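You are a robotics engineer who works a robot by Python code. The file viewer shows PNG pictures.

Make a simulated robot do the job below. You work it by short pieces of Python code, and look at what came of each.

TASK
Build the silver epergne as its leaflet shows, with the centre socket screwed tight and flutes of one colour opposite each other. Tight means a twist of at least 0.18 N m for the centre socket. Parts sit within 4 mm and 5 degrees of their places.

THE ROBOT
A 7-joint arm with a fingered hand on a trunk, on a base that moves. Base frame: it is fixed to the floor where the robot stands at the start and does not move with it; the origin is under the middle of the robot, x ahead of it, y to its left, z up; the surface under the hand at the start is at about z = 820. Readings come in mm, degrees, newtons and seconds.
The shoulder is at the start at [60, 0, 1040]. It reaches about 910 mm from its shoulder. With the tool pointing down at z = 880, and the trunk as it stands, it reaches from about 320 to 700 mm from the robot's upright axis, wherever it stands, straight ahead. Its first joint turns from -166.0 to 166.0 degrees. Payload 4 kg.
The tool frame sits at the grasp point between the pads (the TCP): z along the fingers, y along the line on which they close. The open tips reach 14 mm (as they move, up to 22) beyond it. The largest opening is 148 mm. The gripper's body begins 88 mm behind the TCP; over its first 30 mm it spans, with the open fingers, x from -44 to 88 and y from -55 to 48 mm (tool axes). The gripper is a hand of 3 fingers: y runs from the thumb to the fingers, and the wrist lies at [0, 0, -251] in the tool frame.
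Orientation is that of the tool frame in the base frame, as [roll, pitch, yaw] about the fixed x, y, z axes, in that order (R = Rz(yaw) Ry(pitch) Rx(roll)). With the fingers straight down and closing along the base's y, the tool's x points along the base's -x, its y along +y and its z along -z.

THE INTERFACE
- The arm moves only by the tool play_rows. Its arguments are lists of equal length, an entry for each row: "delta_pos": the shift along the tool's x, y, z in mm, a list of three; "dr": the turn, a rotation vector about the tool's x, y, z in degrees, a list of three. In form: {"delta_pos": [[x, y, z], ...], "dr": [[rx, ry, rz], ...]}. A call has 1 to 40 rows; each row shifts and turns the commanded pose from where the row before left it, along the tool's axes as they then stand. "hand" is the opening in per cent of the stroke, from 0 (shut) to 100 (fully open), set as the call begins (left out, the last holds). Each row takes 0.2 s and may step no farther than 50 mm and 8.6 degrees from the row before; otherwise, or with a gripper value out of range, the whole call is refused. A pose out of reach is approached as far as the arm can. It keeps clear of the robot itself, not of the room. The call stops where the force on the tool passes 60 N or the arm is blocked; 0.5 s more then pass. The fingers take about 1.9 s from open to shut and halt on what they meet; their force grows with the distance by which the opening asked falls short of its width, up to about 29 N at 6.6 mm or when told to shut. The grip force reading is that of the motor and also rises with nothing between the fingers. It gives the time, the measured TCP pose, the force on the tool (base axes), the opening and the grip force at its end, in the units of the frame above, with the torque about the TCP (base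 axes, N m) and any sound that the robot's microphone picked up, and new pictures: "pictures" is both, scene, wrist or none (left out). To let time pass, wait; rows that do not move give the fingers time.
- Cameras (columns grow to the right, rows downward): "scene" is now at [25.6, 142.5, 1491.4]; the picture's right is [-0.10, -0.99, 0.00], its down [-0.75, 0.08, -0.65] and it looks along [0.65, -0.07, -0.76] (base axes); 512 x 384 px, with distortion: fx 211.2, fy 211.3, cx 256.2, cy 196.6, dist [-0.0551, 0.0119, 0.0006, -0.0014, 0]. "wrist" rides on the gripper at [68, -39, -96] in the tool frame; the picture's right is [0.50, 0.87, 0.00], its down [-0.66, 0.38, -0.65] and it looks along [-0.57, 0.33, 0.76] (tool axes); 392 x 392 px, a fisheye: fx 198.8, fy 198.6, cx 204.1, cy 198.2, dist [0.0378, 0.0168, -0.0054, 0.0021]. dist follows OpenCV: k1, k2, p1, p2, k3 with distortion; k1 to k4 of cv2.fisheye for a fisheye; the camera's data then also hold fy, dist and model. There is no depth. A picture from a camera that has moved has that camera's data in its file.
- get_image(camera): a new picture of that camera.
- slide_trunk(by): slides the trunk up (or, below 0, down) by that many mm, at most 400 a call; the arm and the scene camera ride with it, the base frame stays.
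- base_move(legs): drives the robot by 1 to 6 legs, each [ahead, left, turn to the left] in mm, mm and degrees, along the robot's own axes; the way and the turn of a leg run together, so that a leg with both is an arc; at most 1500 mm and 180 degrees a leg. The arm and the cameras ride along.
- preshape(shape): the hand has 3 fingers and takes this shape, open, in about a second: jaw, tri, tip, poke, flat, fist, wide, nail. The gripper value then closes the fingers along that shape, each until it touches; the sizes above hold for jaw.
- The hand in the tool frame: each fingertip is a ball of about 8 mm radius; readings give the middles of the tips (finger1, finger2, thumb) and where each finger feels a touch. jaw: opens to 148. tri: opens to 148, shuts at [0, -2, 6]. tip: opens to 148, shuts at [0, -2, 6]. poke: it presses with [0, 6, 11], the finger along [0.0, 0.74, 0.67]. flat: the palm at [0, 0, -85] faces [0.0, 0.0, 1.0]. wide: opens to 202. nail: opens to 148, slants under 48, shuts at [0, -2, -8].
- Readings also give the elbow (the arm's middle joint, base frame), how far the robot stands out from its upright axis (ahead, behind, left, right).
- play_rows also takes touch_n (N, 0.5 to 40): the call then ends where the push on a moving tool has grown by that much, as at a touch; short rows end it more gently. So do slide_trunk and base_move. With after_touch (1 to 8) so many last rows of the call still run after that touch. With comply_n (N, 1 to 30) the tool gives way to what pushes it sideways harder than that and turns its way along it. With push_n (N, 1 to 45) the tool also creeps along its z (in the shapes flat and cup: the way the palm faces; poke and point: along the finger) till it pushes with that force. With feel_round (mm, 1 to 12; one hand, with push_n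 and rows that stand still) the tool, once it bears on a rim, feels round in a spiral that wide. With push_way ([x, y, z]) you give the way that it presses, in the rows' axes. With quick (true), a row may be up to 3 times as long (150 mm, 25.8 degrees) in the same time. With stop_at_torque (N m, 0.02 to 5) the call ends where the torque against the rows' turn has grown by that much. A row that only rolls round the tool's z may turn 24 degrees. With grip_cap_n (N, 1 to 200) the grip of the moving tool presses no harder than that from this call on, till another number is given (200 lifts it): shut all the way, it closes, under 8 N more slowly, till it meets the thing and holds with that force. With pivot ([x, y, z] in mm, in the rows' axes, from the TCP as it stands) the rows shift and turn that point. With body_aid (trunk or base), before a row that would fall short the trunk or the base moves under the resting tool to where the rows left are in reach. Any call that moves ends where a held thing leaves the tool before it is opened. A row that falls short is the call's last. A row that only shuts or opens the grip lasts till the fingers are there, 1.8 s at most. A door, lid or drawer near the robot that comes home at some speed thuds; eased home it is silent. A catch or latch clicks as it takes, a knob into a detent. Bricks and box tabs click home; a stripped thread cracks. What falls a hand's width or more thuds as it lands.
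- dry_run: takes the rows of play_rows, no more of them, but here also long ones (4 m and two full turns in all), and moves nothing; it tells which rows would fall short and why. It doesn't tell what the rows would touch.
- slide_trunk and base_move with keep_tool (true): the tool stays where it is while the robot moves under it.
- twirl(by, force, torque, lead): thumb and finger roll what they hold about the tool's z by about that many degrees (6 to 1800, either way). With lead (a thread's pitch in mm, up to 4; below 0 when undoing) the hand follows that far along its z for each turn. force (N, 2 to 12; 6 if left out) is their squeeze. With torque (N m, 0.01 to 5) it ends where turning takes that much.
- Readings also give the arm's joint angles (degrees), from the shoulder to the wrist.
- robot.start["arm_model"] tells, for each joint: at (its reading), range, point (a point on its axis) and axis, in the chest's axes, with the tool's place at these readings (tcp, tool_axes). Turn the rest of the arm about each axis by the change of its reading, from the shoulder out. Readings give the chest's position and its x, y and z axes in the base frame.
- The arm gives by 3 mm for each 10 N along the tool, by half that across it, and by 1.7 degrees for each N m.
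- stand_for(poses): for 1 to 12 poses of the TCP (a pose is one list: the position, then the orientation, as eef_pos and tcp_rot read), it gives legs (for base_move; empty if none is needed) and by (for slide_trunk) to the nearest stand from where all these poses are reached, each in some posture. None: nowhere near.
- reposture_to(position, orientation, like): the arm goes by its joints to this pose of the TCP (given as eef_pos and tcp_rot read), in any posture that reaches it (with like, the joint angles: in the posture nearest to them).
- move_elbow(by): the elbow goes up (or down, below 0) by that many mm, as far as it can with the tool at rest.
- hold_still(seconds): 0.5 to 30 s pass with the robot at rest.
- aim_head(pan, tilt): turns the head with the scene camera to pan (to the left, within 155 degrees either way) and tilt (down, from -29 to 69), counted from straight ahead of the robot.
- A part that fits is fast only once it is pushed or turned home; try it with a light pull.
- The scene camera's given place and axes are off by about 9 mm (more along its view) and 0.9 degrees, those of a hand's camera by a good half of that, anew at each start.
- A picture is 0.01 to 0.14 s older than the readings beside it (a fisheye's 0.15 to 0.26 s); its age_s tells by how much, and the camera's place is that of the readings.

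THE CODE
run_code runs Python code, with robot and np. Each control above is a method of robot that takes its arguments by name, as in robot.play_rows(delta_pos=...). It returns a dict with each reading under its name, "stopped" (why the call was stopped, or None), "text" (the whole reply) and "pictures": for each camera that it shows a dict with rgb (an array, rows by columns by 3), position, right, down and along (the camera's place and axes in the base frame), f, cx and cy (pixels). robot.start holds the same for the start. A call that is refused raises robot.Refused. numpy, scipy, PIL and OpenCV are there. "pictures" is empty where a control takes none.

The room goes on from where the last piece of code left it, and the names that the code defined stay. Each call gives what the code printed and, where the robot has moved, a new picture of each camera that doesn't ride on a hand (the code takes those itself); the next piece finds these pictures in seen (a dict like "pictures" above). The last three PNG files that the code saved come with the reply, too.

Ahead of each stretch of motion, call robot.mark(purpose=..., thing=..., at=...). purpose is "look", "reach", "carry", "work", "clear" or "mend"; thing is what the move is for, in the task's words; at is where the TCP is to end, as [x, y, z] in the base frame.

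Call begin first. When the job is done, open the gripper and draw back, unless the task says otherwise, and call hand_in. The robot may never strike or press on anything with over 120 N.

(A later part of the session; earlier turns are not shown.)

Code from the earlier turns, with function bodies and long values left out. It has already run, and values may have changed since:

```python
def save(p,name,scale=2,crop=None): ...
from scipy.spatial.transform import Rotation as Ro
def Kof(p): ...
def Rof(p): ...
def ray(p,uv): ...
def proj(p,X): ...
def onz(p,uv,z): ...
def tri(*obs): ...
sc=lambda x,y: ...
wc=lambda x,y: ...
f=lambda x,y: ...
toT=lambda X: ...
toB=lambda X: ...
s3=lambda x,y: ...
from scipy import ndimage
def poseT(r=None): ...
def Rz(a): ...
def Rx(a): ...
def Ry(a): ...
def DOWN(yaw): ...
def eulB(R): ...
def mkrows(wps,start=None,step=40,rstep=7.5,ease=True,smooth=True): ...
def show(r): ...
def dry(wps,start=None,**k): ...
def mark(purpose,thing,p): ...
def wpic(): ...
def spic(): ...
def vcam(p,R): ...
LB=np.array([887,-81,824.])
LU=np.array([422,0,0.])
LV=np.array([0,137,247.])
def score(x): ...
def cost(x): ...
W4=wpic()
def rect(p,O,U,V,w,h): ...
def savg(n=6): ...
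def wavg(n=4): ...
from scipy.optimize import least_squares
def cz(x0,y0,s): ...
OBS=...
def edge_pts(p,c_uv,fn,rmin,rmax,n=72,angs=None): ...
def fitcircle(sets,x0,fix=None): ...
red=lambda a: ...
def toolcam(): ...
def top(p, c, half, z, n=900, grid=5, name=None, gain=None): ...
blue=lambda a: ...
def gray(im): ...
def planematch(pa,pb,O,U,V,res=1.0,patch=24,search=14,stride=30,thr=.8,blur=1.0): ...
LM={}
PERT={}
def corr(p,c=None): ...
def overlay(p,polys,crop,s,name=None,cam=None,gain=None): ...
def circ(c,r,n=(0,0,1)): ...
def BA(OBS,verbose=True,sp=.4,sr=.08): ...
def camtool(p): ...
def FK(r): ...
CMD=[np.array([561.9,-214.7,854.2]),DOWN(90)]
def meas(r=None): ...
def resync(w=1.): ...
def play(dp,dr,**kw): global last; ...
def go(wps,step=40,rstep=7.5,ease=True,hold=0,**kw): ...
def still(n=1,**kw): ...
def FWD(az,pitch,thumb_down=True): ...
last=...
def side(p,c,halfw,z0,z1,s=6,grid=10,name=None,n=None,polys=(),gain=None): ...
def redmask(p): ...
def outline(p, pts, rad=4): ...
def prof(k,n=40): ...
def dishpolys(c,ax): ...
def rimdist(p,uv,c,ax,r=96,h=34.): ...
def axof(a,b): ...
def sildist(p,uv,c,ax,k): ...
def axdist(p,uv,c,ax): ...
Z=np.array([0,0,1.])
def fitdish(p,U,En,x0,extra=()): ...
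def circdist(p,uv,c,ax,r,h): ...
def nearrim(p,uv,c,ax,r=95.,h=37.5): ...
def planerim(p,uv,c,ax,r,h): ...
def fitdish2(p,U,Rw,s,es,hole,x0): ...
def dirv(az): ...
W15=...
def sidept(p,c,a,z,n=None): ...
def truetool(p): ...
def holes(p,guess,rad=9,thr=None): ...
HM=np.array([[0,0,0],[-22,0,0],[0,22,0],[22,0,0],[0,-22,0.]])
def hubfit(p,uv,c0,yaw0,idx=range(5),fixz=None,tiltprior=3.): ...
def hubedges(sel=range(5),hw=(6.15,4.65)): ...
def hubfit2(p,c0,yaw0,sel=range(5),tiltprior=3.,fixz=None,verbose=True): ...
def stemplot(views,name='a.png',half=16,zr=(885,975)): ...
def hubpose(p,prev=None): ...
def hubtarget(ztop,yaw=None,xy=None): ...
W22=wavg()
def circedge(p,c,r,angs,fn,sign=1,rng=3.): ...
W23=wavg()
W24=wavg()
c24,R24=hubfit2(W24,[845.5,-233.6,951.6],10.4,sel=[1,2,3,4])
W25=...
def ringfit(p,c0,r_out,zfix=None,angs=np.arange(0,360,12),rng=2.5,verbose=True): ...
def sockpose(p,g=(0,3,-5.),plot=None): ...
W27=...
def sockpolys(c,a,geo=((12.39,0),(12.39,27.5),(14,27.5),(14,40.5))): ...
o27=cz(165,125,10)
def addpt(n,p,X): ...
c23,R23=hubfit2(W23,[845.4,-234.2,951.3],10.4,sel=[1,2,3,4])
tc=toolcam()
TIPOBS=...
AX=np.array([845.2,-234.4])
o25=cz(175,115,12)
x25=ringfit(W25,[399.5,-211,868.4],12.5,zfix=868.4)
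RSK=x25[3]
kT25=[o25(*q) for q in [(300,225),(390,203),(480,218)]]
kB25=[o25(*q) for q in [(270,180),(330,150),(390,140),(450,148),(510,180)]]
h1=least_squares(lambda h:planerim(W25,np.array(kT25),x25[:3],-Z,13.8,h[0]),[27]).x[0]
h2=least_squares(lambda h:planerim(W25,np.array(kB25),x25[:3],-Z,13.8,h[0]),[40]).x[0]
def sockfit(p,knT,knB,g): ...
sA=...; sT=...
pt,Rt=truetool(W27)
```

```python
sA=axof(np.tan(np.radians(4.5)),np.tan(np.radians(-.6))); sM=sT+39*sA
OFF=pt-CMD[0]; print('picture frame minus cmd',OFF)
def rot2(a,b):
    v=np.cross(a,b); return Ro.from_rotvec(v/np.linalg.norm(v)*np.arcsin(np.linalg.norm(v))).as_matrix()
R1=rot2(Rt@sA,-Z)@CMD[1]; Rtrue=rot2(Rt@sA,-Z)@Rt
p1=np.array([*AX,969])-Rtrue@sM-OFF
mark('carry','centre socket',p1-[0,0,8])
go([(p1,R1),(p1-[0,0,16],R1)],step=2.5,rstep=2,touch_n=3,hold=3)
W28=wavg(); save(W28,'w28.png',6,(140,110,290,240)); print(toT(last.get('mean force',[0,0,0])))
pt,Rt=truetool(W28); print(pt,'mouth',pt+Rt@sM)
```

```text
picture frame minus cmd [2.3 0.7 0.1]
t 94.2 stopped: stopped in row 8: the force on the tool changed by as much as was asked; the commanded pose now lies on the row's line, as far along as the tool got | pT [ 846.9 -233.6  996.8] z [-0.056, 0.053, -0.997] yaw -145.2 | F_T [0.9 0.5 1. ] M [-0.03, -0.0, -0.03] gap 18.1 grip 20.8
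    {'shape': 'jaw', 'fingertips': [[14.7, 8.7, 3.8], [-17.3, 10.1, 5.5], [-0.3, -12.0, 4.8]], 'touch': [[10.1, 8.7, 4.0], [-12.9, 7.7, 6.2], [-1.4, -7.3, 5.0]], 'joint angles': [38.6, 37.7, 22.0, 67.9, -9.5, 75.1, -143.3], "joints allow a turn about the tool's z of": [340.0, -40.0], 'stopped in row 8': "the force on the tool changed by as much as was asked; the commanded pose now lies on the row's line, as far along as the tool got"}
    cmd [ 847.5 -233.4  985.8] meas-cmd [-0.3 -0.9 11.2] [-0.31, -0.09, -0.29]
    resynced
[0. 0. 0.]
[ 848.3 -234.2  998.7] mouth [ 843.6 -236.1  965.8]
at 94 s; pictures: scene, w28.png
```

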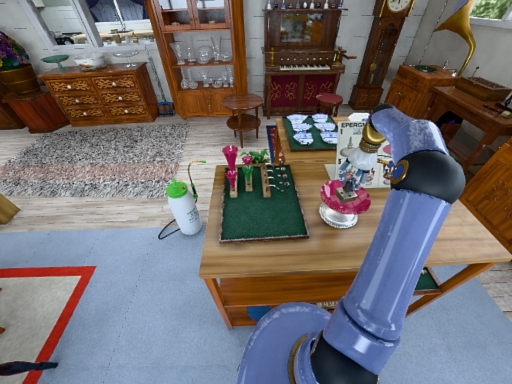

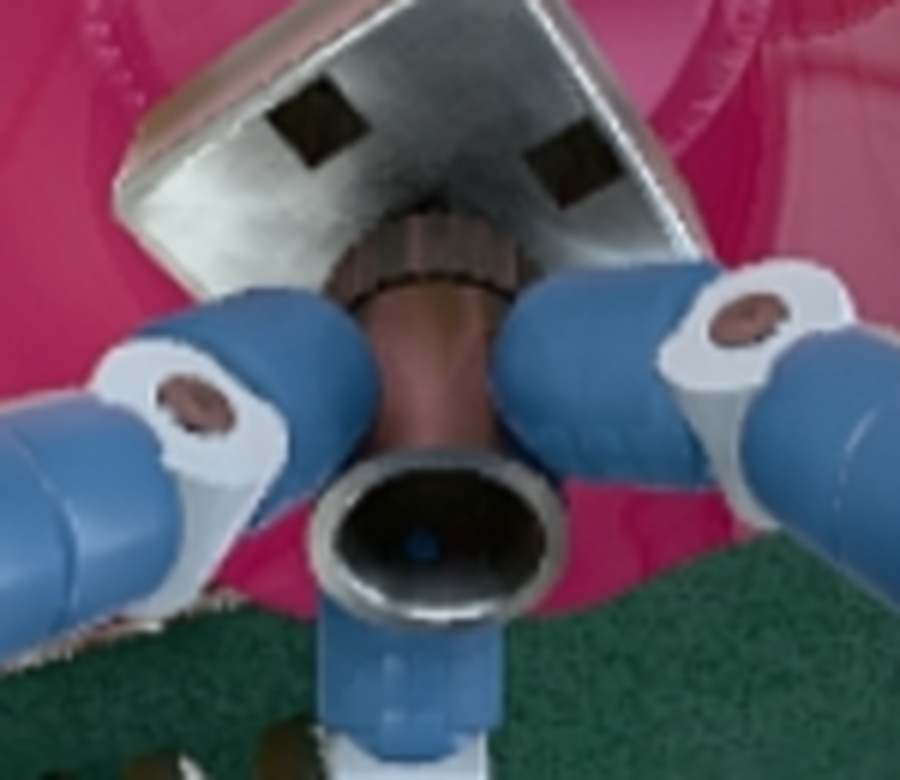

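```python
HUBZ=952.5
def hubxy(p,sel,yaw=10.3,c0=None):
    # hub centre from some visible arm holes, with height and turn known
    C=corr(p); g=gray(p['rgb']); P_,N_=hubedges(sel); R=Rz(yaw); x=np.array(AX if c0 is None else c0,float); T_=np.cross([0,0,1.],N_)
    for rng_ in (3.5,2,1.2):
        ts=np.arange(-rng_,rng_+.01,.05); X=np.r_[x,HUBZ]+(P_[:,None]+N_[:,None]*ts[None,:,None])@R.T
        uv=proj(C,toB(X.reshape(-1,3))); v=ndimage.map_coordinates(g,[uv[:,1],uv[:,0]],order=3).reshape(len(P_),-1)
        i=ndimage.gaussian_filter1d(v,4,order=1,axis=1,mode='nearest').argmax(1); off=ts[i]; Nw=(N_@R.T)[:,:2]
        o=least_squares(lambda d:Nw@d-off,[0,0],loss='cauchy',f_scale=.3); x=x+o.x
    print('hub xy',np.round(x,2),'mad',np.round(np.median(np.abs(o.fun)),2)); return x
def knurl(p,g,ga):
    # dark shoulder line and lower edge of the knurl, near side
    pt,Rt=truetool(p); C=corr(p); c=pt+Rt@g; a=Rt@ga; n=toT(C['position'])-c; n-=a*(n@a); n/=np.linalg.norm(n); e=np.cross(a,n); gi=gray(p['rgb']); out=[]
    for A in np.radians([-45,-25,0,25,45]):
        hs=np.arange(h1-5,h1+5,.1); uv=proj(C,toB(c+hs[:,None]*a+13.2*(n*np.cos(A)+e*np.sin(A)))); v=ndimage.map_coordinates(gi,[uv[:,1],uv[:,0]],order=3); out.append(uv[v.argmin()])
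    return np.array(out)
def sockfit2(p,g,ga,plot=None):
    pt,Rt=truetool(p); C=corr(p); gi=gray(p['rgb']); x=np.array([*g,ga[0]/ga[2],ga[1]/ga[2]])
    for it in range(3):
        a=Rt@axof(x[3],x[4]); c=pt+Rt@x[:3]; ts=np.arange(-2.5,2.5,.05)
        Q=np.stack([circ(c,RSK-3+t,a)[:-1:2] for t in ts],1); uv=proj(C,toB(Q.reshape(-1,3))).reshape(len(Q),-1,2)
        Q2=np.stack([circ(c,RSK+t*.6,a)[:-1:2] for t in ts],1); uv2=proj(C,toB(Q2.reshape(-1,3))).reshape(len(Q),-1,2)
        v=ndimage.map_coordinates(gi,[uv2[...,1],uv2[...,0]],order=3); d=-ndimage.gaussian_filter1d(v,6,order=1,axis=1,mode='nearest'); ring=uv2[np.arange(len(Q)),d.argmax(1)][d.max(1)>.5*np.median(d.max(1))]
        kn=knurl(p,x[:3],axof(x[3],x[4]))
        def dist(x,uv,r,h): return planerim(p,np.array(uv),pt+Rt@x[:3],Rt@axof(x[3],x[4]),r,h)
        o=least_squares(lambda x:np.r_[dist(x,ring,RSK,0)/.2,dist(x,kn,13.2,h1)/.2,(x[2]-g[2])/.7],x,x_scale=[1,1,1,.01,.01],loss='cauchy'); x=o.x
    a=axof(x[3],x[4]); print('top',np.round(x[:3],2).tolist(),'tilt',np.round(np.degrees(x[3:]),1).tolist(),'| world top',pt+Rt@x[:3],'mouth',pt+Rt@(x[:3]+a*39),'axis',np.round(Rt@a,3).tolist())
    if plot: overlay(p,sockpolys(pt+Rt@x[:3],Rt@a,((RSK,0),(13.2,h1),(13.8,h2))),(165,125,255,225),10,plot,gain=.55)
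    return x[:3],a
hubxy(W27,[3,4]); sockfit2(W27,sT,sA); hubxy(W28,[3,4]); sT2,sA2=sockfit2(W28,sT,sA,'a.png')
S28=savg(); save(S28,'b.png',14,(315,160,380,220))
```

```text
hub xy [ 844.8 -234.6] mad 0.12
top [-1.71, 4.81, -6.02] tilt [3.5, -0.9] | world top [ 845.7 -231.6 1015.1] mouth [ 847.7 -233.2  976.2] axis [0.053, -0.039, -0.998]
hub xy [ 844.5 -235.2] mad 0.13
top [-1.52, 4.92, -6.19] tilt [3.9, -1.4] | world top [ 843.7 -236.  1005.1] mouth [ 843.9 -235.7  966.1] axis [0.004, 0.008, -1.0]
at 94 s; pictures: a.png, b.png
```

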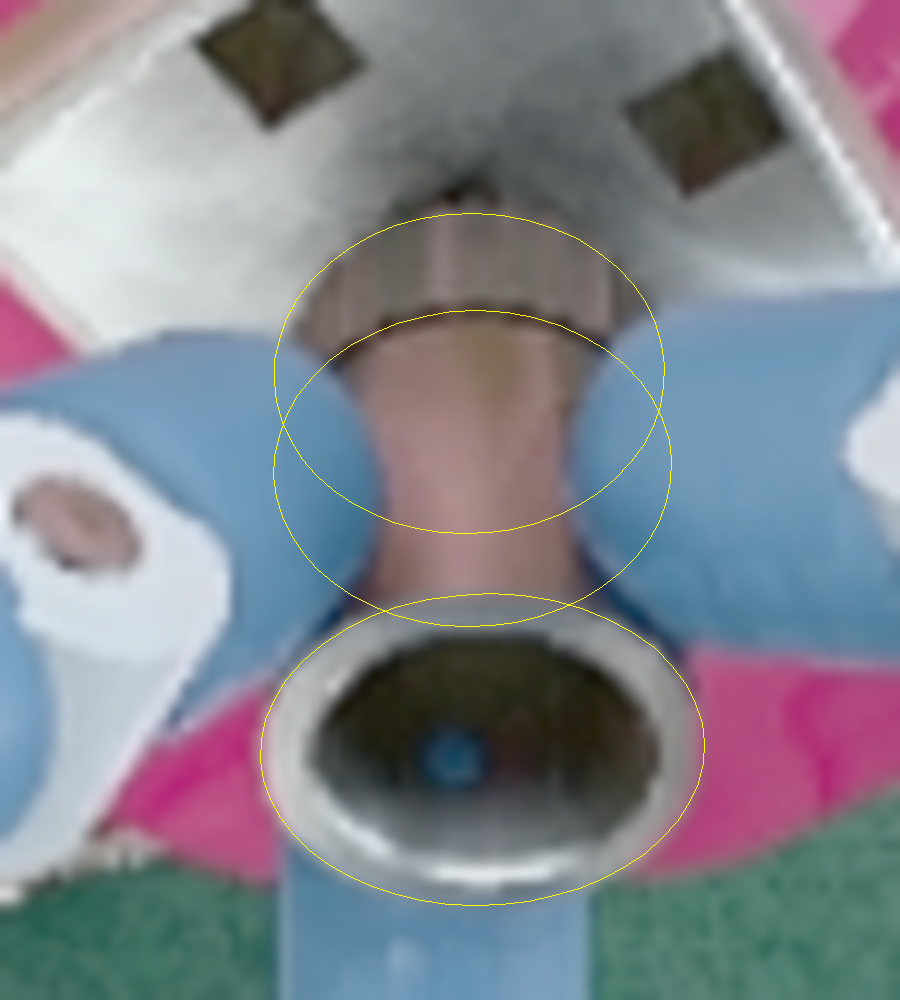

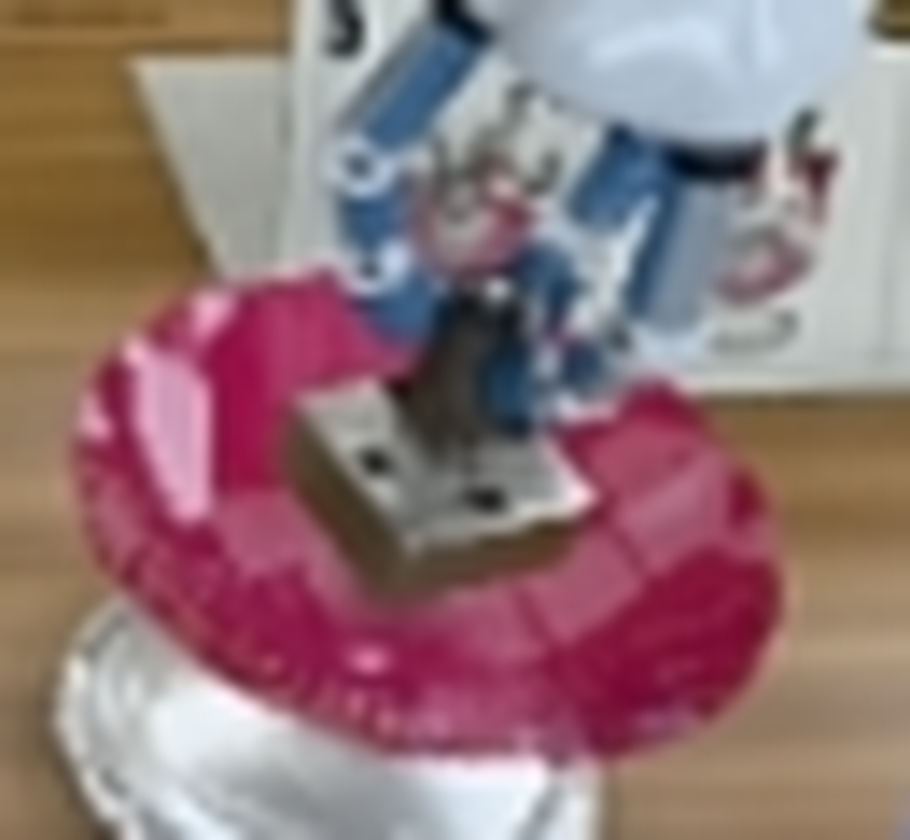

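```python
sT,sA=sT2,sA2
mark('work','centre socket',CMD[0]-[0,0,3])
d0=CMD[1].T@np.array([.6,.5,0])
r=play([list(map(float,d0))]+[[0,0,0]]*0,[[0,0,0]])
r=play([[0,0,0]]*6,[[0,0,0]]*6,push_n=5,feel_round=3,push_way=[float(v) for v in sA])
print(r['text'])
W29=wavg(); hubxy(W29,[3,4]); sT2,sA2=sockfit2(W29,sT,sA,'a.png')
```

```text
t 94.9 stopped: None | pT [ 848.3 -233.6  998.3] z [-0.056, 0.053, -0.997] yaw -145.2 | F_T [-0.  -0.1 -0.3] M [-0.02, 0.01, 0.0] gap 18.1 grip 20.0
    {'shape': 'jaw', 'fingertips': [[14.7, 9.5, 4.7], [-17.3, 10.1, 5.5], [-0.3, -12.0, 4.8]], 'touch': [[9.0, 8.6, 4.6], [-13.3, 6.8, 5.4], [-0.8, -7.4, 5.7]], 'joint angles': [38.6, 37.7, 22.0, 67.6, -9.5, 75.3, -143.4], "joints allow a turn about the tool's z of": [340.0, -40.0]}
    cmd [ 847.8 -233.8  997. ] meas-cmd [ 0.5 -0.3  1.5] [0.04, -0.02, 0.02]
t 112.6 stopped: None | pT [ 848.5 -233.4  990.1] z [-0.053, 0.059, -0.997] yaw -145.3 | F_T [2.8 0.7 3.5] M [-0.03, -0.03, -0.05] gap 18.1 grip 20.2
    {'mean force': [0.15, 0.41, 2.55], 'shape': 'jaw', 'fingertips': [[14.7, 9.5, 4.7], [-17.6, 8.5, 4.6], [-0.4, -12.9, 5.0]], 'touch': [[9.2, 7.8, 4.9], [-12.6, 6.8, 4.0], [-0.5, -8.1, 5.6]], 'joint angles': [38.7, 37.7, 22.0, 69.0, -9.7, 73.6, -143.3], "joints allow a turn about the tool's z of": [350.0, -40.0], 'the tool went since the first touch': [-0.2, -0.3, -0.3]}
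    cmd [ 847.8 -233.8  997. ] meas-cmd [ 0.5 -0.  -6.4] [0.35, -0.2, 0.04]
    resynced
time: 112.6
eef_pos: [879.1, 40.2, 990.1]
tcp_rot: [179.4, 4.5, -37.3]
wrist_force: [2.5, 1.5, 3.5]
mean force: [0.15, 0.41, 2.55]
moment: [-0.02, -0.04, -0.05]
finger_gap: 18.1
gripper_force: 20.2
shape: jaw
fingertips: [[14.7, 9.5, 4.7], [-17.6, 8.5, 4.6], [-0.4, -12.9, 5.0]]
touch: [[9.2, 7.8, 4.9], [-12.6, 6.8, 4.0], [-0.5, -8.1, 5.6]]
joint angles: [38.7, 37.7, 22.0, 69.0, -9.7, 73.6, -143.3]
elbow: [889.1, -290.5, 1285.2]
joints allow a turn about the tool's z of: [350.0, -40.0]
the tool went since the first touch: [-0.2, -0.3, -0.3]
trunk travel left (down, up): [-475.0, 115.0]
robot x, y, heading: [840.7, -571.2, 108.3]
stands out: [613.0, 327.0, 328.0, 333.0]
chest position: [839.6, -572.0, 1040.4]
chest axes: [[-0.3107, 0.9505, 0.0], [-0.9505, -0.3107, 0.0002], [0.0002, 0.0, 1.0]]
head pan, tilt: [-3.1, 45.0]
hub xy [ 844.6 -236.2] mad 0.1
top [-1.46, 4.39, -6.92] tilt [5.1, -0.5] | world top [ 844.7 -236.1  997.6] mouth [ 844.9 -236.5  958.6] axis [0.006, -0.011, -1.0]
at 113 s; pictures: scene, a.png
```

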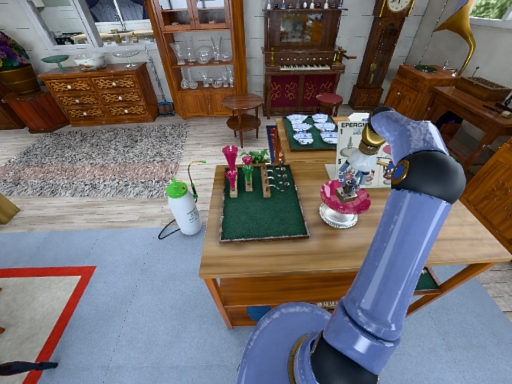

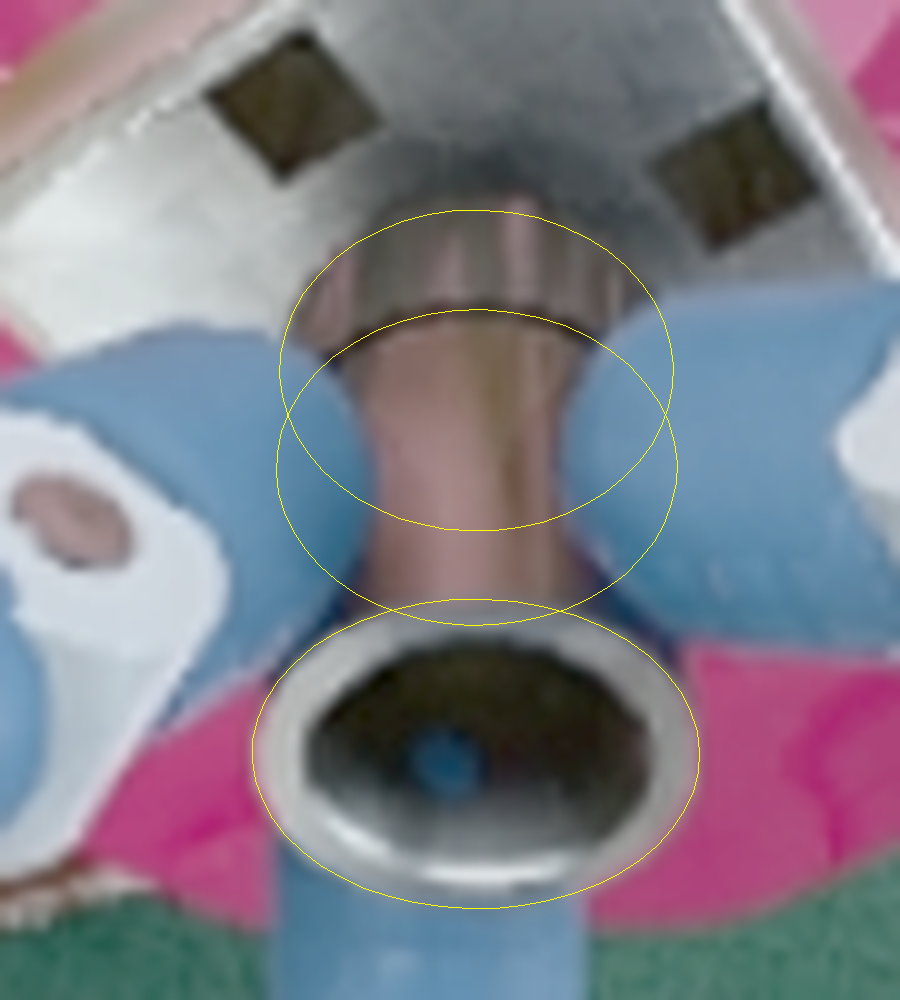

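```python
axT=CMD[1].T@(-Z); print(axT)
PIV=[-0.8,4.2,4.5]
mark('work','centre socket',CMD[0]-[0,0,2])
def screw(n,step=8.2,tq=.25,push=4):
    return play([[0,0,0]]*n,[[float(v) for v in axT*step]]*n,pivot=PIV,push_n=push,push_way=[float(v) for v in axT],stop_at_torque=tq)
r=screw(18)
W30=wavg(); save(W30,'w30.png',3); sT2,sA2=sockfit2(W30,sT2,sA2)
```

```text
[ 0.1 -0.   1. ]
t 116.7 stopped: None | pT [ 840.4 -238.6  990.5] z [0.07, -0.022, -0.997] yaw 67.1 | F_T [2.3 2.4 3.6] M [0.05, 0.0, 0.03] gap 18.3 grip 19.9
    {'shape': 'jaw', 'fingertips': [[14.6, 9.7, 5.3], [-17.3, 9.5, 4.8], [-0.2, -11.8, 4.8]], 'touch': [[10.2, 8.9, 5.1], [-12.7, 8.1, 4.7], [-0.7, -7.2, 4.6]], 'joint angles': [15.6, 36.2, -10.4, 69.6, 2.2, 74.2, -1.6], "joints allow a turn about the tool's z of": [200.0, -190.0]}
    cmd [ 848.3 -233.8  990.6] meas-cmd [-7.5 -5.1  0. ] [-0.06, 0.39, -0.06]
    resynced
top [-1.52, 5.7, -6.8] tilt [4.6, -0.8] | world top [ 844.9 -235.8  996.8] mouth [ 844.5 -236.   957.8] axis [-0.012, -0.004, -1.0]
at 117 s; pictures: scene, w30.png
```

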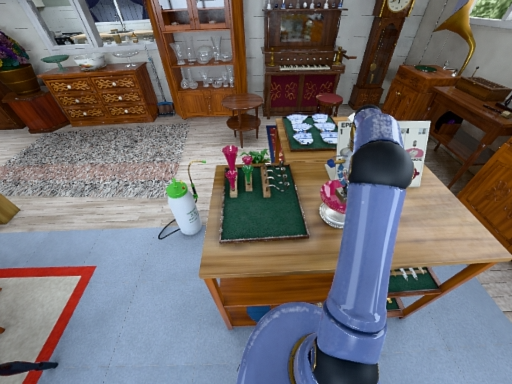

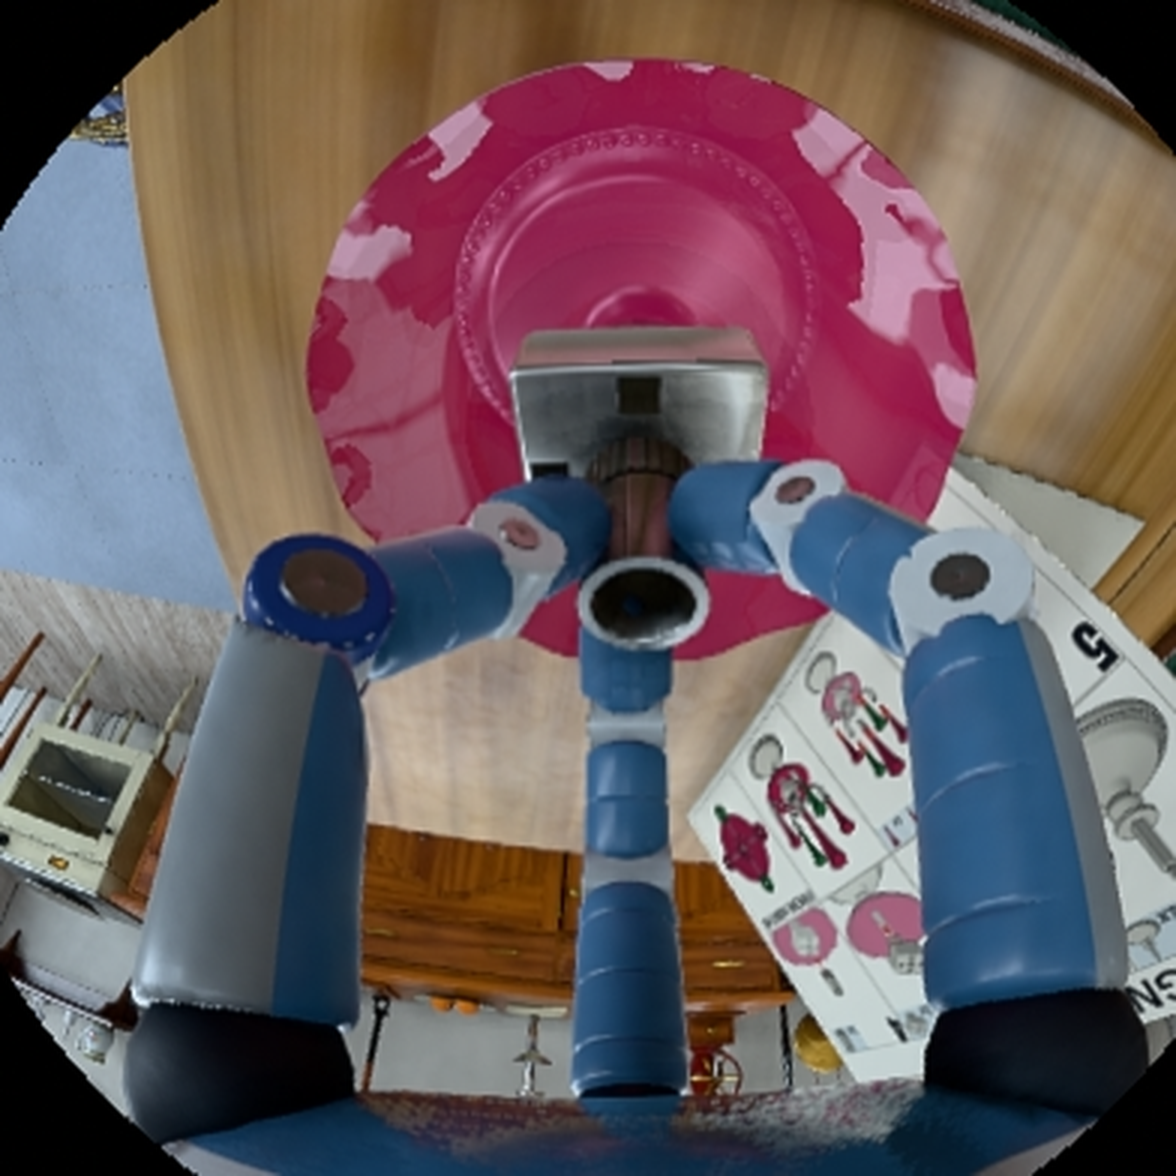

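```python
PIV=[-0.8,3.8,4.5]
n=20; d0=CMD[1].T@np.array([.6,.6,0])
r=play([list(map(float,d0))]+[[0,0,0]]*(n-1),[[float(v) for v in axT*8.2]]*n,pivot=PIV,push_n=4,push_way=[float(v) for v in axT],stop_at_torque=.25)
W31=wavg(); save(W31,'w31.png',3); sT2,sA2=sockfit2(W31,sT2,sA2)
```

```text
t 121.2 stopped: None | pT [ 846.2 -230.5  989.2] z [-0.082, 0.001, -0.997] yaw -97.0 | F_T [0.9 3.2 1.1] M [0.02, -0.07, -0.02] gap 18.2 grip 19.6
    {'shape': 'jaw', 'fingertips': [[14.6, 9.7, 5.3], [-17.3, 9.5, 4.8], [-0.2, -11.8, 4.8]], 'touch': [[10.3, 8.0, 5.2], [-13.1, 7.2, 5.2], [-1.3, -7.8, 5.3]], 'joint angles': [5.7, 44.6, -38.8, 62.9, 30.1, 83.6, 146.3], "joints allow a turn about the tool's z of": [30.0, -350.0]}
    cmd [ 841.3 -238.3  990.6] meas-cmd [ 4.4  7.6 -1.1] [0.18, -0.17, -0.01]
    resynced
top [-1.46, 5.18, -6.87] tilt [4.9, -1.6] | world top [ 844.9 -235.7  995.4] mouth [ 845.2 -235.   956.4] axis [0.008, 0.018, -1.0]
at 121 s; pictures: scene, w31.png
```

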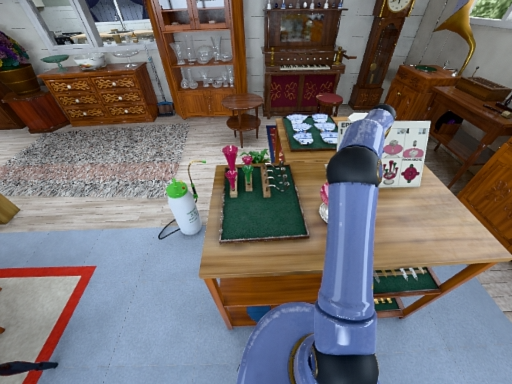

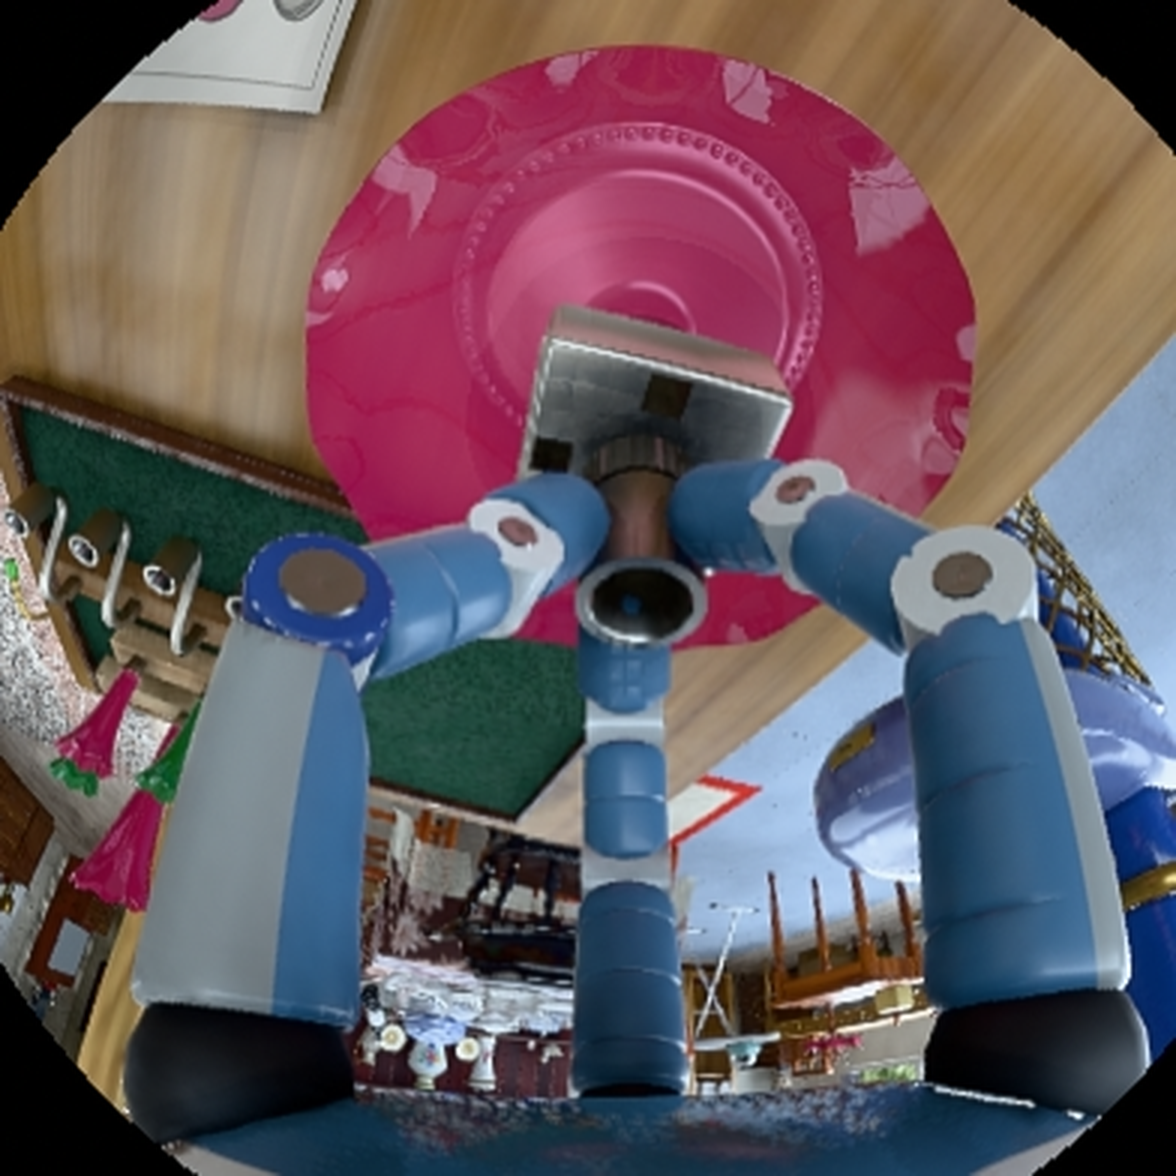

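```python
def rv(R): return [float(v) for v in Ro.from_matrix(R).as_rotvec(degrees=True)]
print('axis by cmd',CMD[0]+CMD[1]@np.array([-.8,4.2,4.5])+np.array([.9,3.2,0])/3.3)
AXc=np.array([845.1,-234.9])
mark('work','centre socket',[*AXc,987])
R1=DOWN(-97+5); p1=np.array([*AXc,987.])
dp=[[0,0,0]]*2+[list(map(float,CMD[1].T@(p1-CMD[0])))]+[[0,0,0]]*14
dr=[[0,0,0]]*2+[rv(CMD[1].T@R1)]+[[0,0,-v] for v in [16]+[23.5]*12+[14]]
play(dp,dr,hand=28)
W32=wavg(); save(W32,'w32.png',6,(140,110,290,240)); hubxy(W32,[3,4]); sT2,sA2=sockfit2(W32,np.array([0,0,-8.5]),np.array([0,0,1.]),'a.png'); print(truetool(W32)[0])
```

```text
axis by cmd [ 844.4 -233.8  985.1]
t 125.9 stopped: None | pT [ 842.9 -234.9  985.5] z [-0.003, -0.005, -1.0] yaw -139.6 | F_T [ 0.5  0.5 -0.6] M [0.01, -0.03, 0.02] gap 42.5 grip 0.1
    {'shape': 'jaw', 'fingertips': [[24.9, 15.4, 5.3], [-24.4, 15.5, 6.1], [-0.4, -29.3, 5.7]], 'joint angles': [37.2, 39.3, 23.6, 67.5, -15.1, 76.5, -145.2], "joints allow a turn about the tool's z of": [350.0, -30.0]}
    cmd [ 845.1 -234.9  987. ] meas-cmd [-1.4 -0.5 -1.4] [-0.32, 0.15, 0.44]
hub xy [ 844.2 -235.5] mad 0.32
top [1.92, -0.84, -8.93] tilt [-7.5, 5.2] | world top [ 846.3 -236.6  995. ] mouth [ 840.3 -235.2  956.5] axis [-0.155, 0.036, -0.987]
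[ 844.4 -235.7  986.1]
at 126 s; pictures: scene, w32.png, a.png
```

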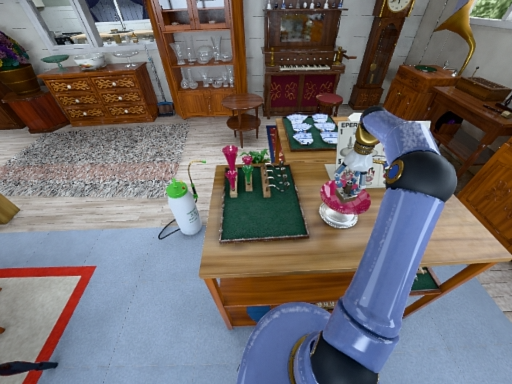

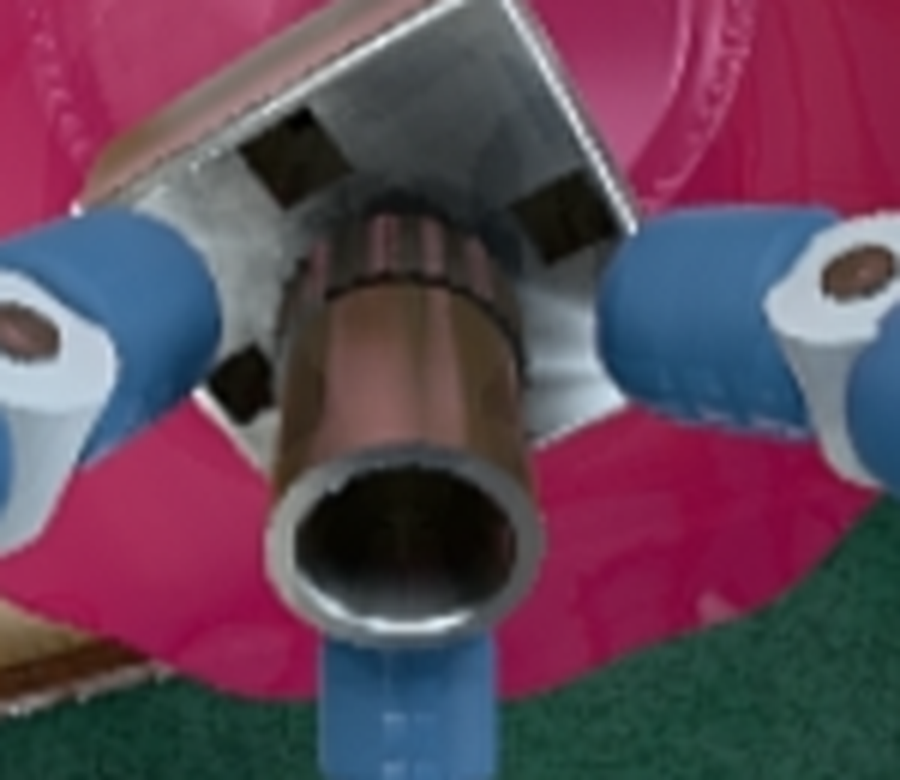

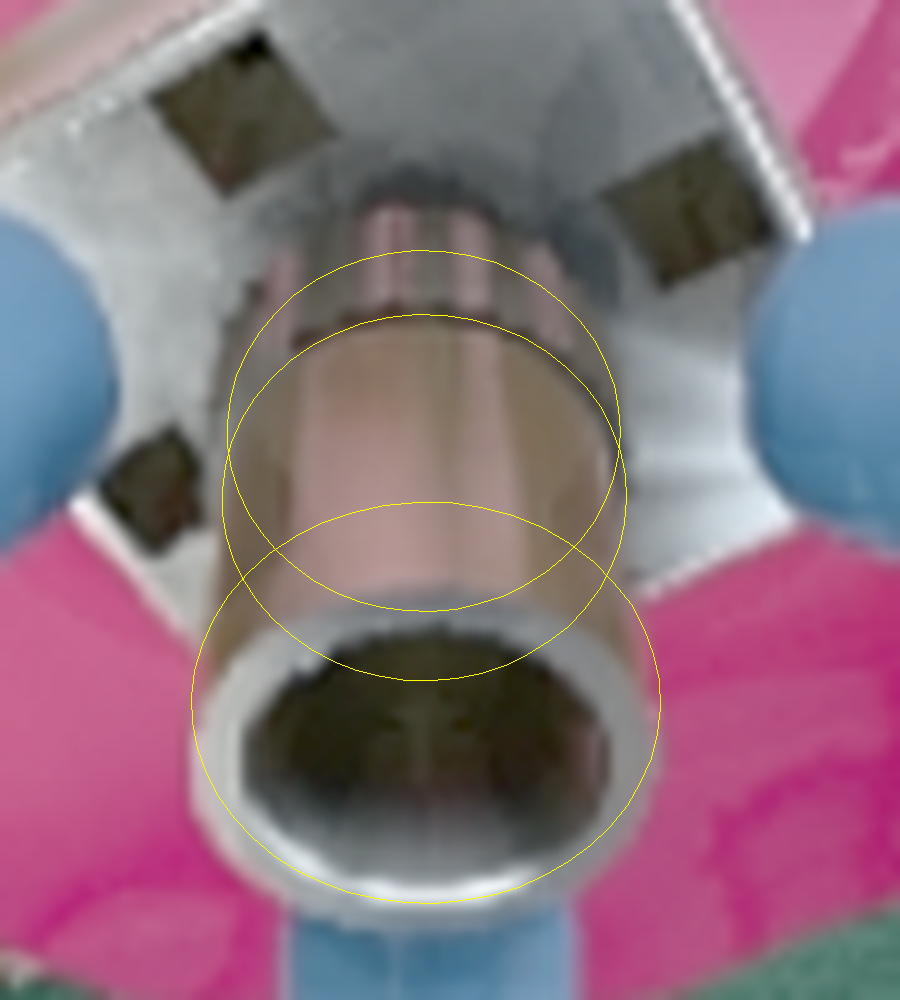

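```python
ring=[o27(*q) for q in [(190,760),(222,672),(310,612),(428,592),(545,612),(635,675),(663,760),(632,848),(545,908),(428,930),(310,908),(220,848)]]
kn=[o27(*q) for q in [(295,342),(350,318),(420,310),(490,320),(560,352)]]
pt,Rt=truetool(W32)
def dist(x,uv,r,h): return planerim(W32,np.array(uv),pt+Rt@x[:3],Rt@axof(x[3],x[4]),r,h)
o=least_squares(lambda x:np.r_[dist(x,ring,RSK,0)/.2,dist(x,kn,13.2,h1)/.2],[0,0,-10,0,0],x_scale=[1,1,1,.01,.01],loss='soft_l1'); x=o.x
print(x[:3],np.degrees(x[3:]),o.fun,pt+Rt@x[:3],pt+Rt@(x[:3]+39*axof(*x[3:])))
```

```text
[  0.1   0.2 -11.4] [ 1.5 -0.8] [ 0.2  0.9  0.2 -0.8 -0.2  0.6  0.3  1.2  0.3 -0.8 -1.   0.5  0.4  0.3 -0.6 -0.7 -0.1] [ 844.4 -235.8  997.5] [ 845.3 -236.5  958.5]
at 126 s; pictures: none, as the robot has not moved
```

```python
still(1,hand=0,grip_cap_n=22)
n=21
r=play([[0,0,0]]*n,[[0,0,10]]+[[0,0,15.5]]*(n-2)+[[0,0,10]],push_n=3,stop_at_torque=.15)
W33=wavg(); save(W33,'w33.png',6,(140,110,290,240))
```

```text
t 127.7 stopped: None | pT [ 845.3 -235.9  985.7] z [-0.003, -0.002, -1.0] yaw -139.7 | F_T [ 2.1 -0.   0.6] M [0.02, -0.01, -0.02] gap 20.8 grip 22.1
    {'mean force': [0.59, 0.39, 0.05], 'shape': 'jaw', 'fingertips': [[14.6, 8.1, 5.3], [-15.3, 9.9, 4.7], [0.2, -16.4, 5.2]], 'touch': [[8.6, 6.9, 5.1], [-11.1, 6.3, 5.3], [-0.2, -13.0, 5.3]], 'joint angles': [37.2, 39.3, 23.5, 67.6, -15.0, 76.3, -145.1], "joints allow a turn about the tool's z of": [350.0, -30.0]}
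    cmd [ 845.1 -234.9  987. ] meas-cmd [ 0.2 -0.9 -1.7] [-0.21, 0.17, 0.3]
t 132.5 stopped: None | pT [ 845.6 -235.   982.6] z [-0.003, 0.0, -1.0] yaw -94.6 | F_T [2.9 3.7 1.9] M [0.03, 0.01, -0.01] gap 20.9 grip 22.1
    {'shape': 'jaw', 'fingertips': [[14.6, 8.1, 5.3], [-16.0, 7.8, 4.7], [-0.3, -16.7, 4.5]], 'touch': [[8.3, 6.6, 4.5], [-11.0, 5.5, 5.3], [-1.3, -12.1, 5.2]], 'joint angles': [2.0, 42.6, -39.9, 68.1, 26.5, 78.0, 145.1], "joints allow a turn about the tool's z of": [30.0, -350.0]}
    cmd [ 845.1 -234.9  987. ] meas-cmd [ 0.5 -0.1 -3.9] [0.06, 0.15, -0.06]
    resynced
at 133 s; pictures: scene, w33.png
```

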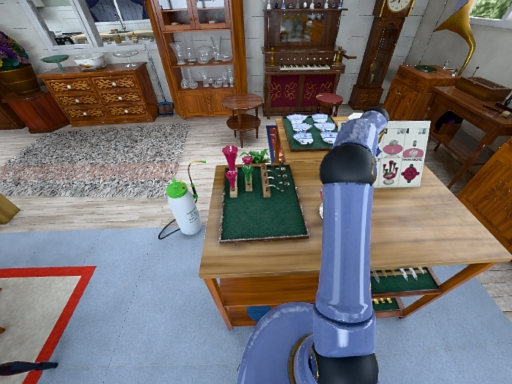

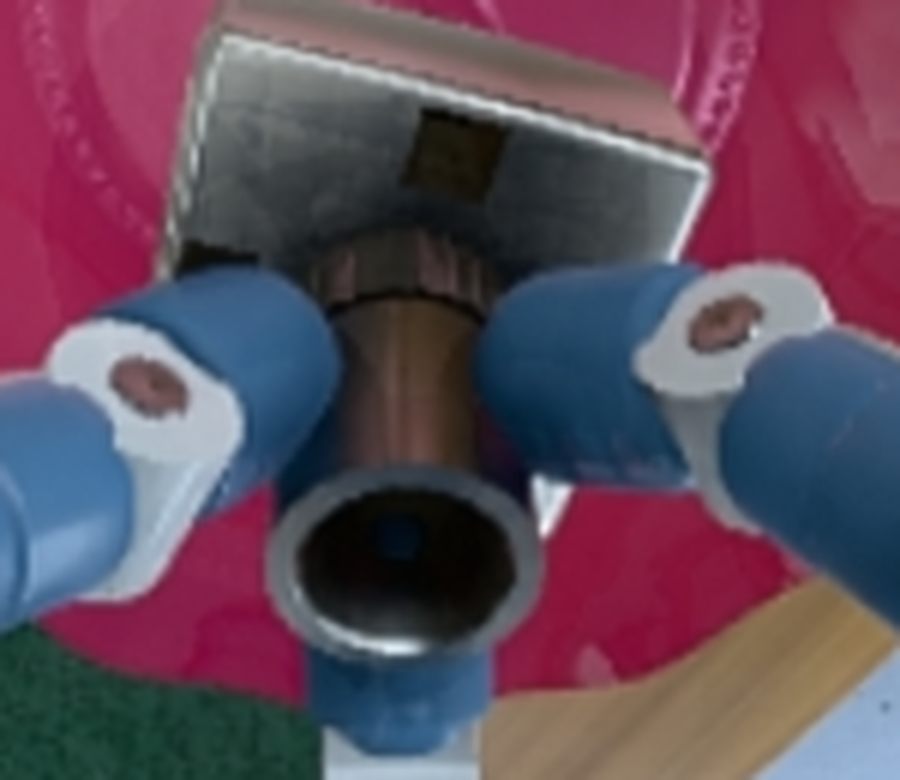

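```python
p1=np.array([845.7,-234.3,983.5]); R1=DOWN(-94.6)
dp=[[0,0,0]]*2+[list(map(float,CMD[1].T@(p1-CMD[0])))]+[[0,0,0]]*14
dr=[[0,0,0]]*2+[rv(CMD[1].T@R1)]+[[0,0,-v] for v in [16]+[23.5]*12+[14]]
play(dp,dr,hand=27)
W34=wavg(); save(W34,'w34.png',6,(140,110,290,240))
still(1,hand=0,grip_cap_n=24)
n=35
r=play([[0,0,0]]*n,[[0,0,9]]*n,push_n=3,stop_at_torque=.2)
W35=wavg(); save(W35,'w35.png',6,(140,110,290,240))
```

```text
t 137.8 stopped: None | pT [ 843.6 -234.3  982. ] z [0.002, -0.008, -1.0] yaw -141.9 | F_T [-0.3  0.7 -0.3] M [-0.04, 0.0, -0.02] gap 39.9 grip 0.0
    {'shape': 'jaw', 'fingertips': [[24.3, 14.4, 6.0], [-24.5, 14.2, 5.6], [0.1, -27.7, 6.0]], 'joint angles': [37.1, 39.4, 23.7, 67.9, -15.4, 75.9, -142.4], "joints allow a turn about the tool's z of": [350.0, -40.0]}
    cmd [ 845.7 -234.3  983.5] meas-cmd [-2.1 -0.3 -1.1] [-0.35, -0.07, 0.67]
t 139.6 stopped: None | pT [ 843.4 -235.   982. ] z [0.002, -0.008, -1.0] yaw -142.0 | F_T [ 1.3 -1.5 -0.3] M [-0.02, 0.01, -0.02] gap 20.2 grip 19.1
    {'mean force': [0.66, -0.55, 0.09], 'shape': 'jaw', 'fingertips': [[15.0, 7.3, 6.2], [-14.3, 8.0, 6.2], [-0.1, -16.5, 5.1]], 'touch': [[9.8, 5.7, 6.1], [-10.3, 5.9, 6.4], [-1.7, -12.5, 4.2]], 'joint angles': [37.1, 39.5, 23.6, 67.9, -15.4, 75.9, -142.3], "joints allow a turn about the tool's z of": [350.0, -40.0]}
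    cmd [ 845.7 -234.3  983.5] meas-cmd [-1.7 -0.9 -1.7] [-0.41, -0.06, 0.53]
t 146.9 stopped: None | pT [ 845.2 -235.1  979.6] z [0.005, -0.002, -1.0] yaw -97.4 | F_T [2.8 0.7 2.9] M [-0.02, -0.03, 0.04] gap 19.9 grip 24.3
    {'shape': 'jaw', 'fingertips': [[13.5, 7.4, 6.0], [-15.1, 8.8, 5.0], [-0.1, -15.8, 5.1]], 'touch': [[9.5, 6.9, 6.5], [-10.8, 6.7, 6.1], [-1.2, -12.4, 4.7]], 'joint angles': [1.6, 43.1, -40.3, 68.2, 26.6, 77.7, 148.0], "joints allow a turn about the tool's z of": [30.0, -350.0]}
    cmd [ 845.7 -234.3  983.5] meas-cmd [-0.4 -0.6 -3.8] [-0.15, -0.25, 0.22]
    resynced
at 147 s; pictures: scene, w34.png, w35.png
```

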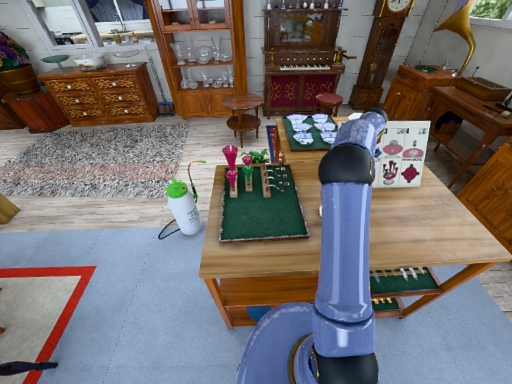

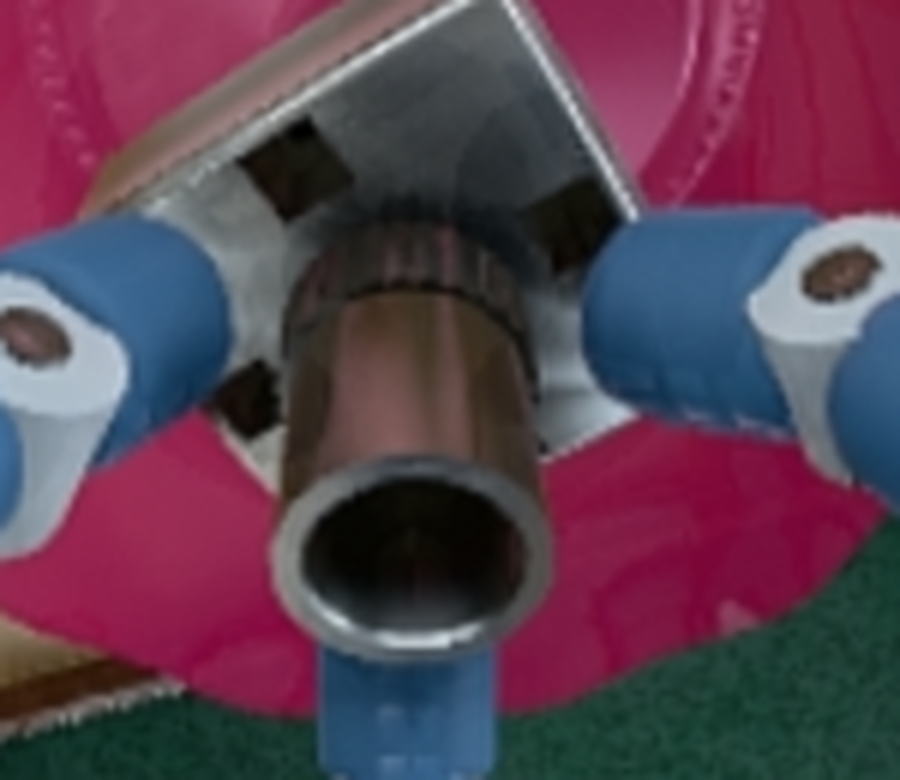

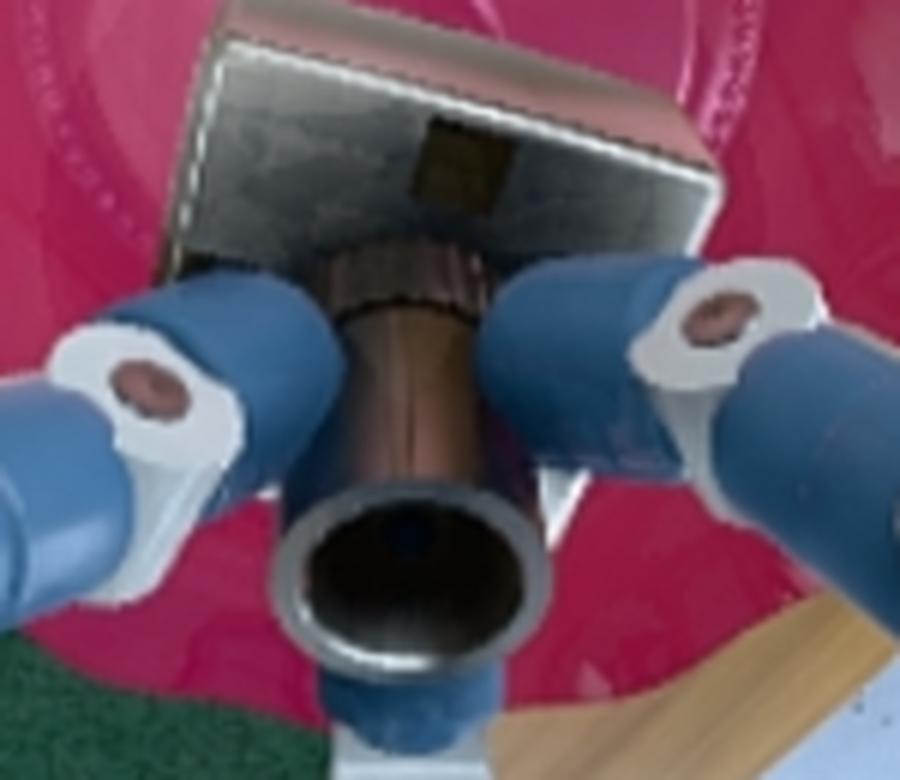

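```python
def rewind(p1,yaw0):
    R1=DOWN(yaw0)
    dp=[[0,0,0]]*2+[list(map(float,CMD[1].T@(np.array(p1)-CMD[0])))]+[[0,0,0]]*14
    dr=[[0,0,0]]*2+[rv(CMD[1].T@R1)]+[[0,0,-v] for v in [16]+[23.5]*12+[14]]
    play(dp,dr,hand=27)
rewind([846.0,-234.6,983.5],-97.4)
W36=wavg(); save(W36,'w36.png',6,(140,110,290,240))
still(1,hand=0,grip_cap_n=24)
n=35
r=play([[0,0,0]]*n,[[0,0,9]]*n,push_n=3,stop_at_torque=.2)
W37=wavg(); save(W37,'w37.png',6,(140,110,290,240))
```

```text
t 152.1 stopped: None | pT [ 843.6 -233.8  983.2] z [-0.001, 0.001, -1.0] yaw -145.1 | F_T [-0.   0.3  0.1] M [-0.01, -0.02, 0.03] gap 40.1 grip 0.1
    {'shape': 'jaw', 'fingertips': [[24.0, 13.5, 6.1], [-23.7, 13.9, 6.3], [-0.6, -28.7, 5.8]], 'joint angles': [37.2, 39.3, 23.4, 68.0, -14.9, 75.6, -139.8], "joints allow a turn about the tool's z of": [340.0, -40.0]}
    cmd [ 846.  -234.6  983.5] meas-cmd [-1.9  0.2 -0.5] [0.05, 0.1, 0.35]
t 153.4 stopped: None | pT [ 845.2 -234.5  981.7] z [-0.002, 0.0, -1.0] yaw -145.2 | F_T [ 0.6 -0.4 -0.1] M [-0.03, -0.06, 0.01] gap 19.1 grip 16.7
    {'mean force': [0.38, 0.11, 0.23], 'shape': 'jaw', 'fingertips': [[16.3, 8.7, 4.9], [-14.6, 9.1, 4.9], [0.4, -16.2, 5.5]], 'touch': [[10.8, 8.5, 6.6], [-11.2, 5.8, 4.8], [-1.0, -10.7, 5.4]], 'joint angles': [37.2, 39.3, 23.3, 68.0, -14.8, 75.5, -139.6], "joints allow a turn about the tool's z of": [340.0, -40.0]}
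    cmd [ 846.  -234.6  983.5] meas-cmd [-0.6  0.1 -1.4] [0.06, 0.16, 0.15]
t 161.0 stopped: None | pT [ 845.5 -234.3  980.4] z [-0.002, -0.001, -1.0] yaw -100.4 | F_T [3.2 3.3 5.5] M [0.04, -0.03, -0.01] gap 19.1 grip 23.9
    {'shape': 'jaw', 'fingertips': [[14.5, 8.2, 5.2], [-15.2, 8.0, 5.3], [-0.2, -15.0, 5.1]], 'touch': [[10.1, 7.6, 4.9], [-11.3, 5.7, 5.5], [-1.3, -10.5, 4.2]], 'joint angles': [1.8, 43.3, -40.5, 67.8, 27.1, 78.1, 150.8], "joints allow a turn about the tool's z of": [30.0, -360.0]}
    cmd [ 846.  -234.6  983.5] meas-cmd [-0.3  0.5 -3.1] [-0.08, 0.1, -0.02]
    resynced
at 161 s; pictures: scene, w36.png, w37.png
```

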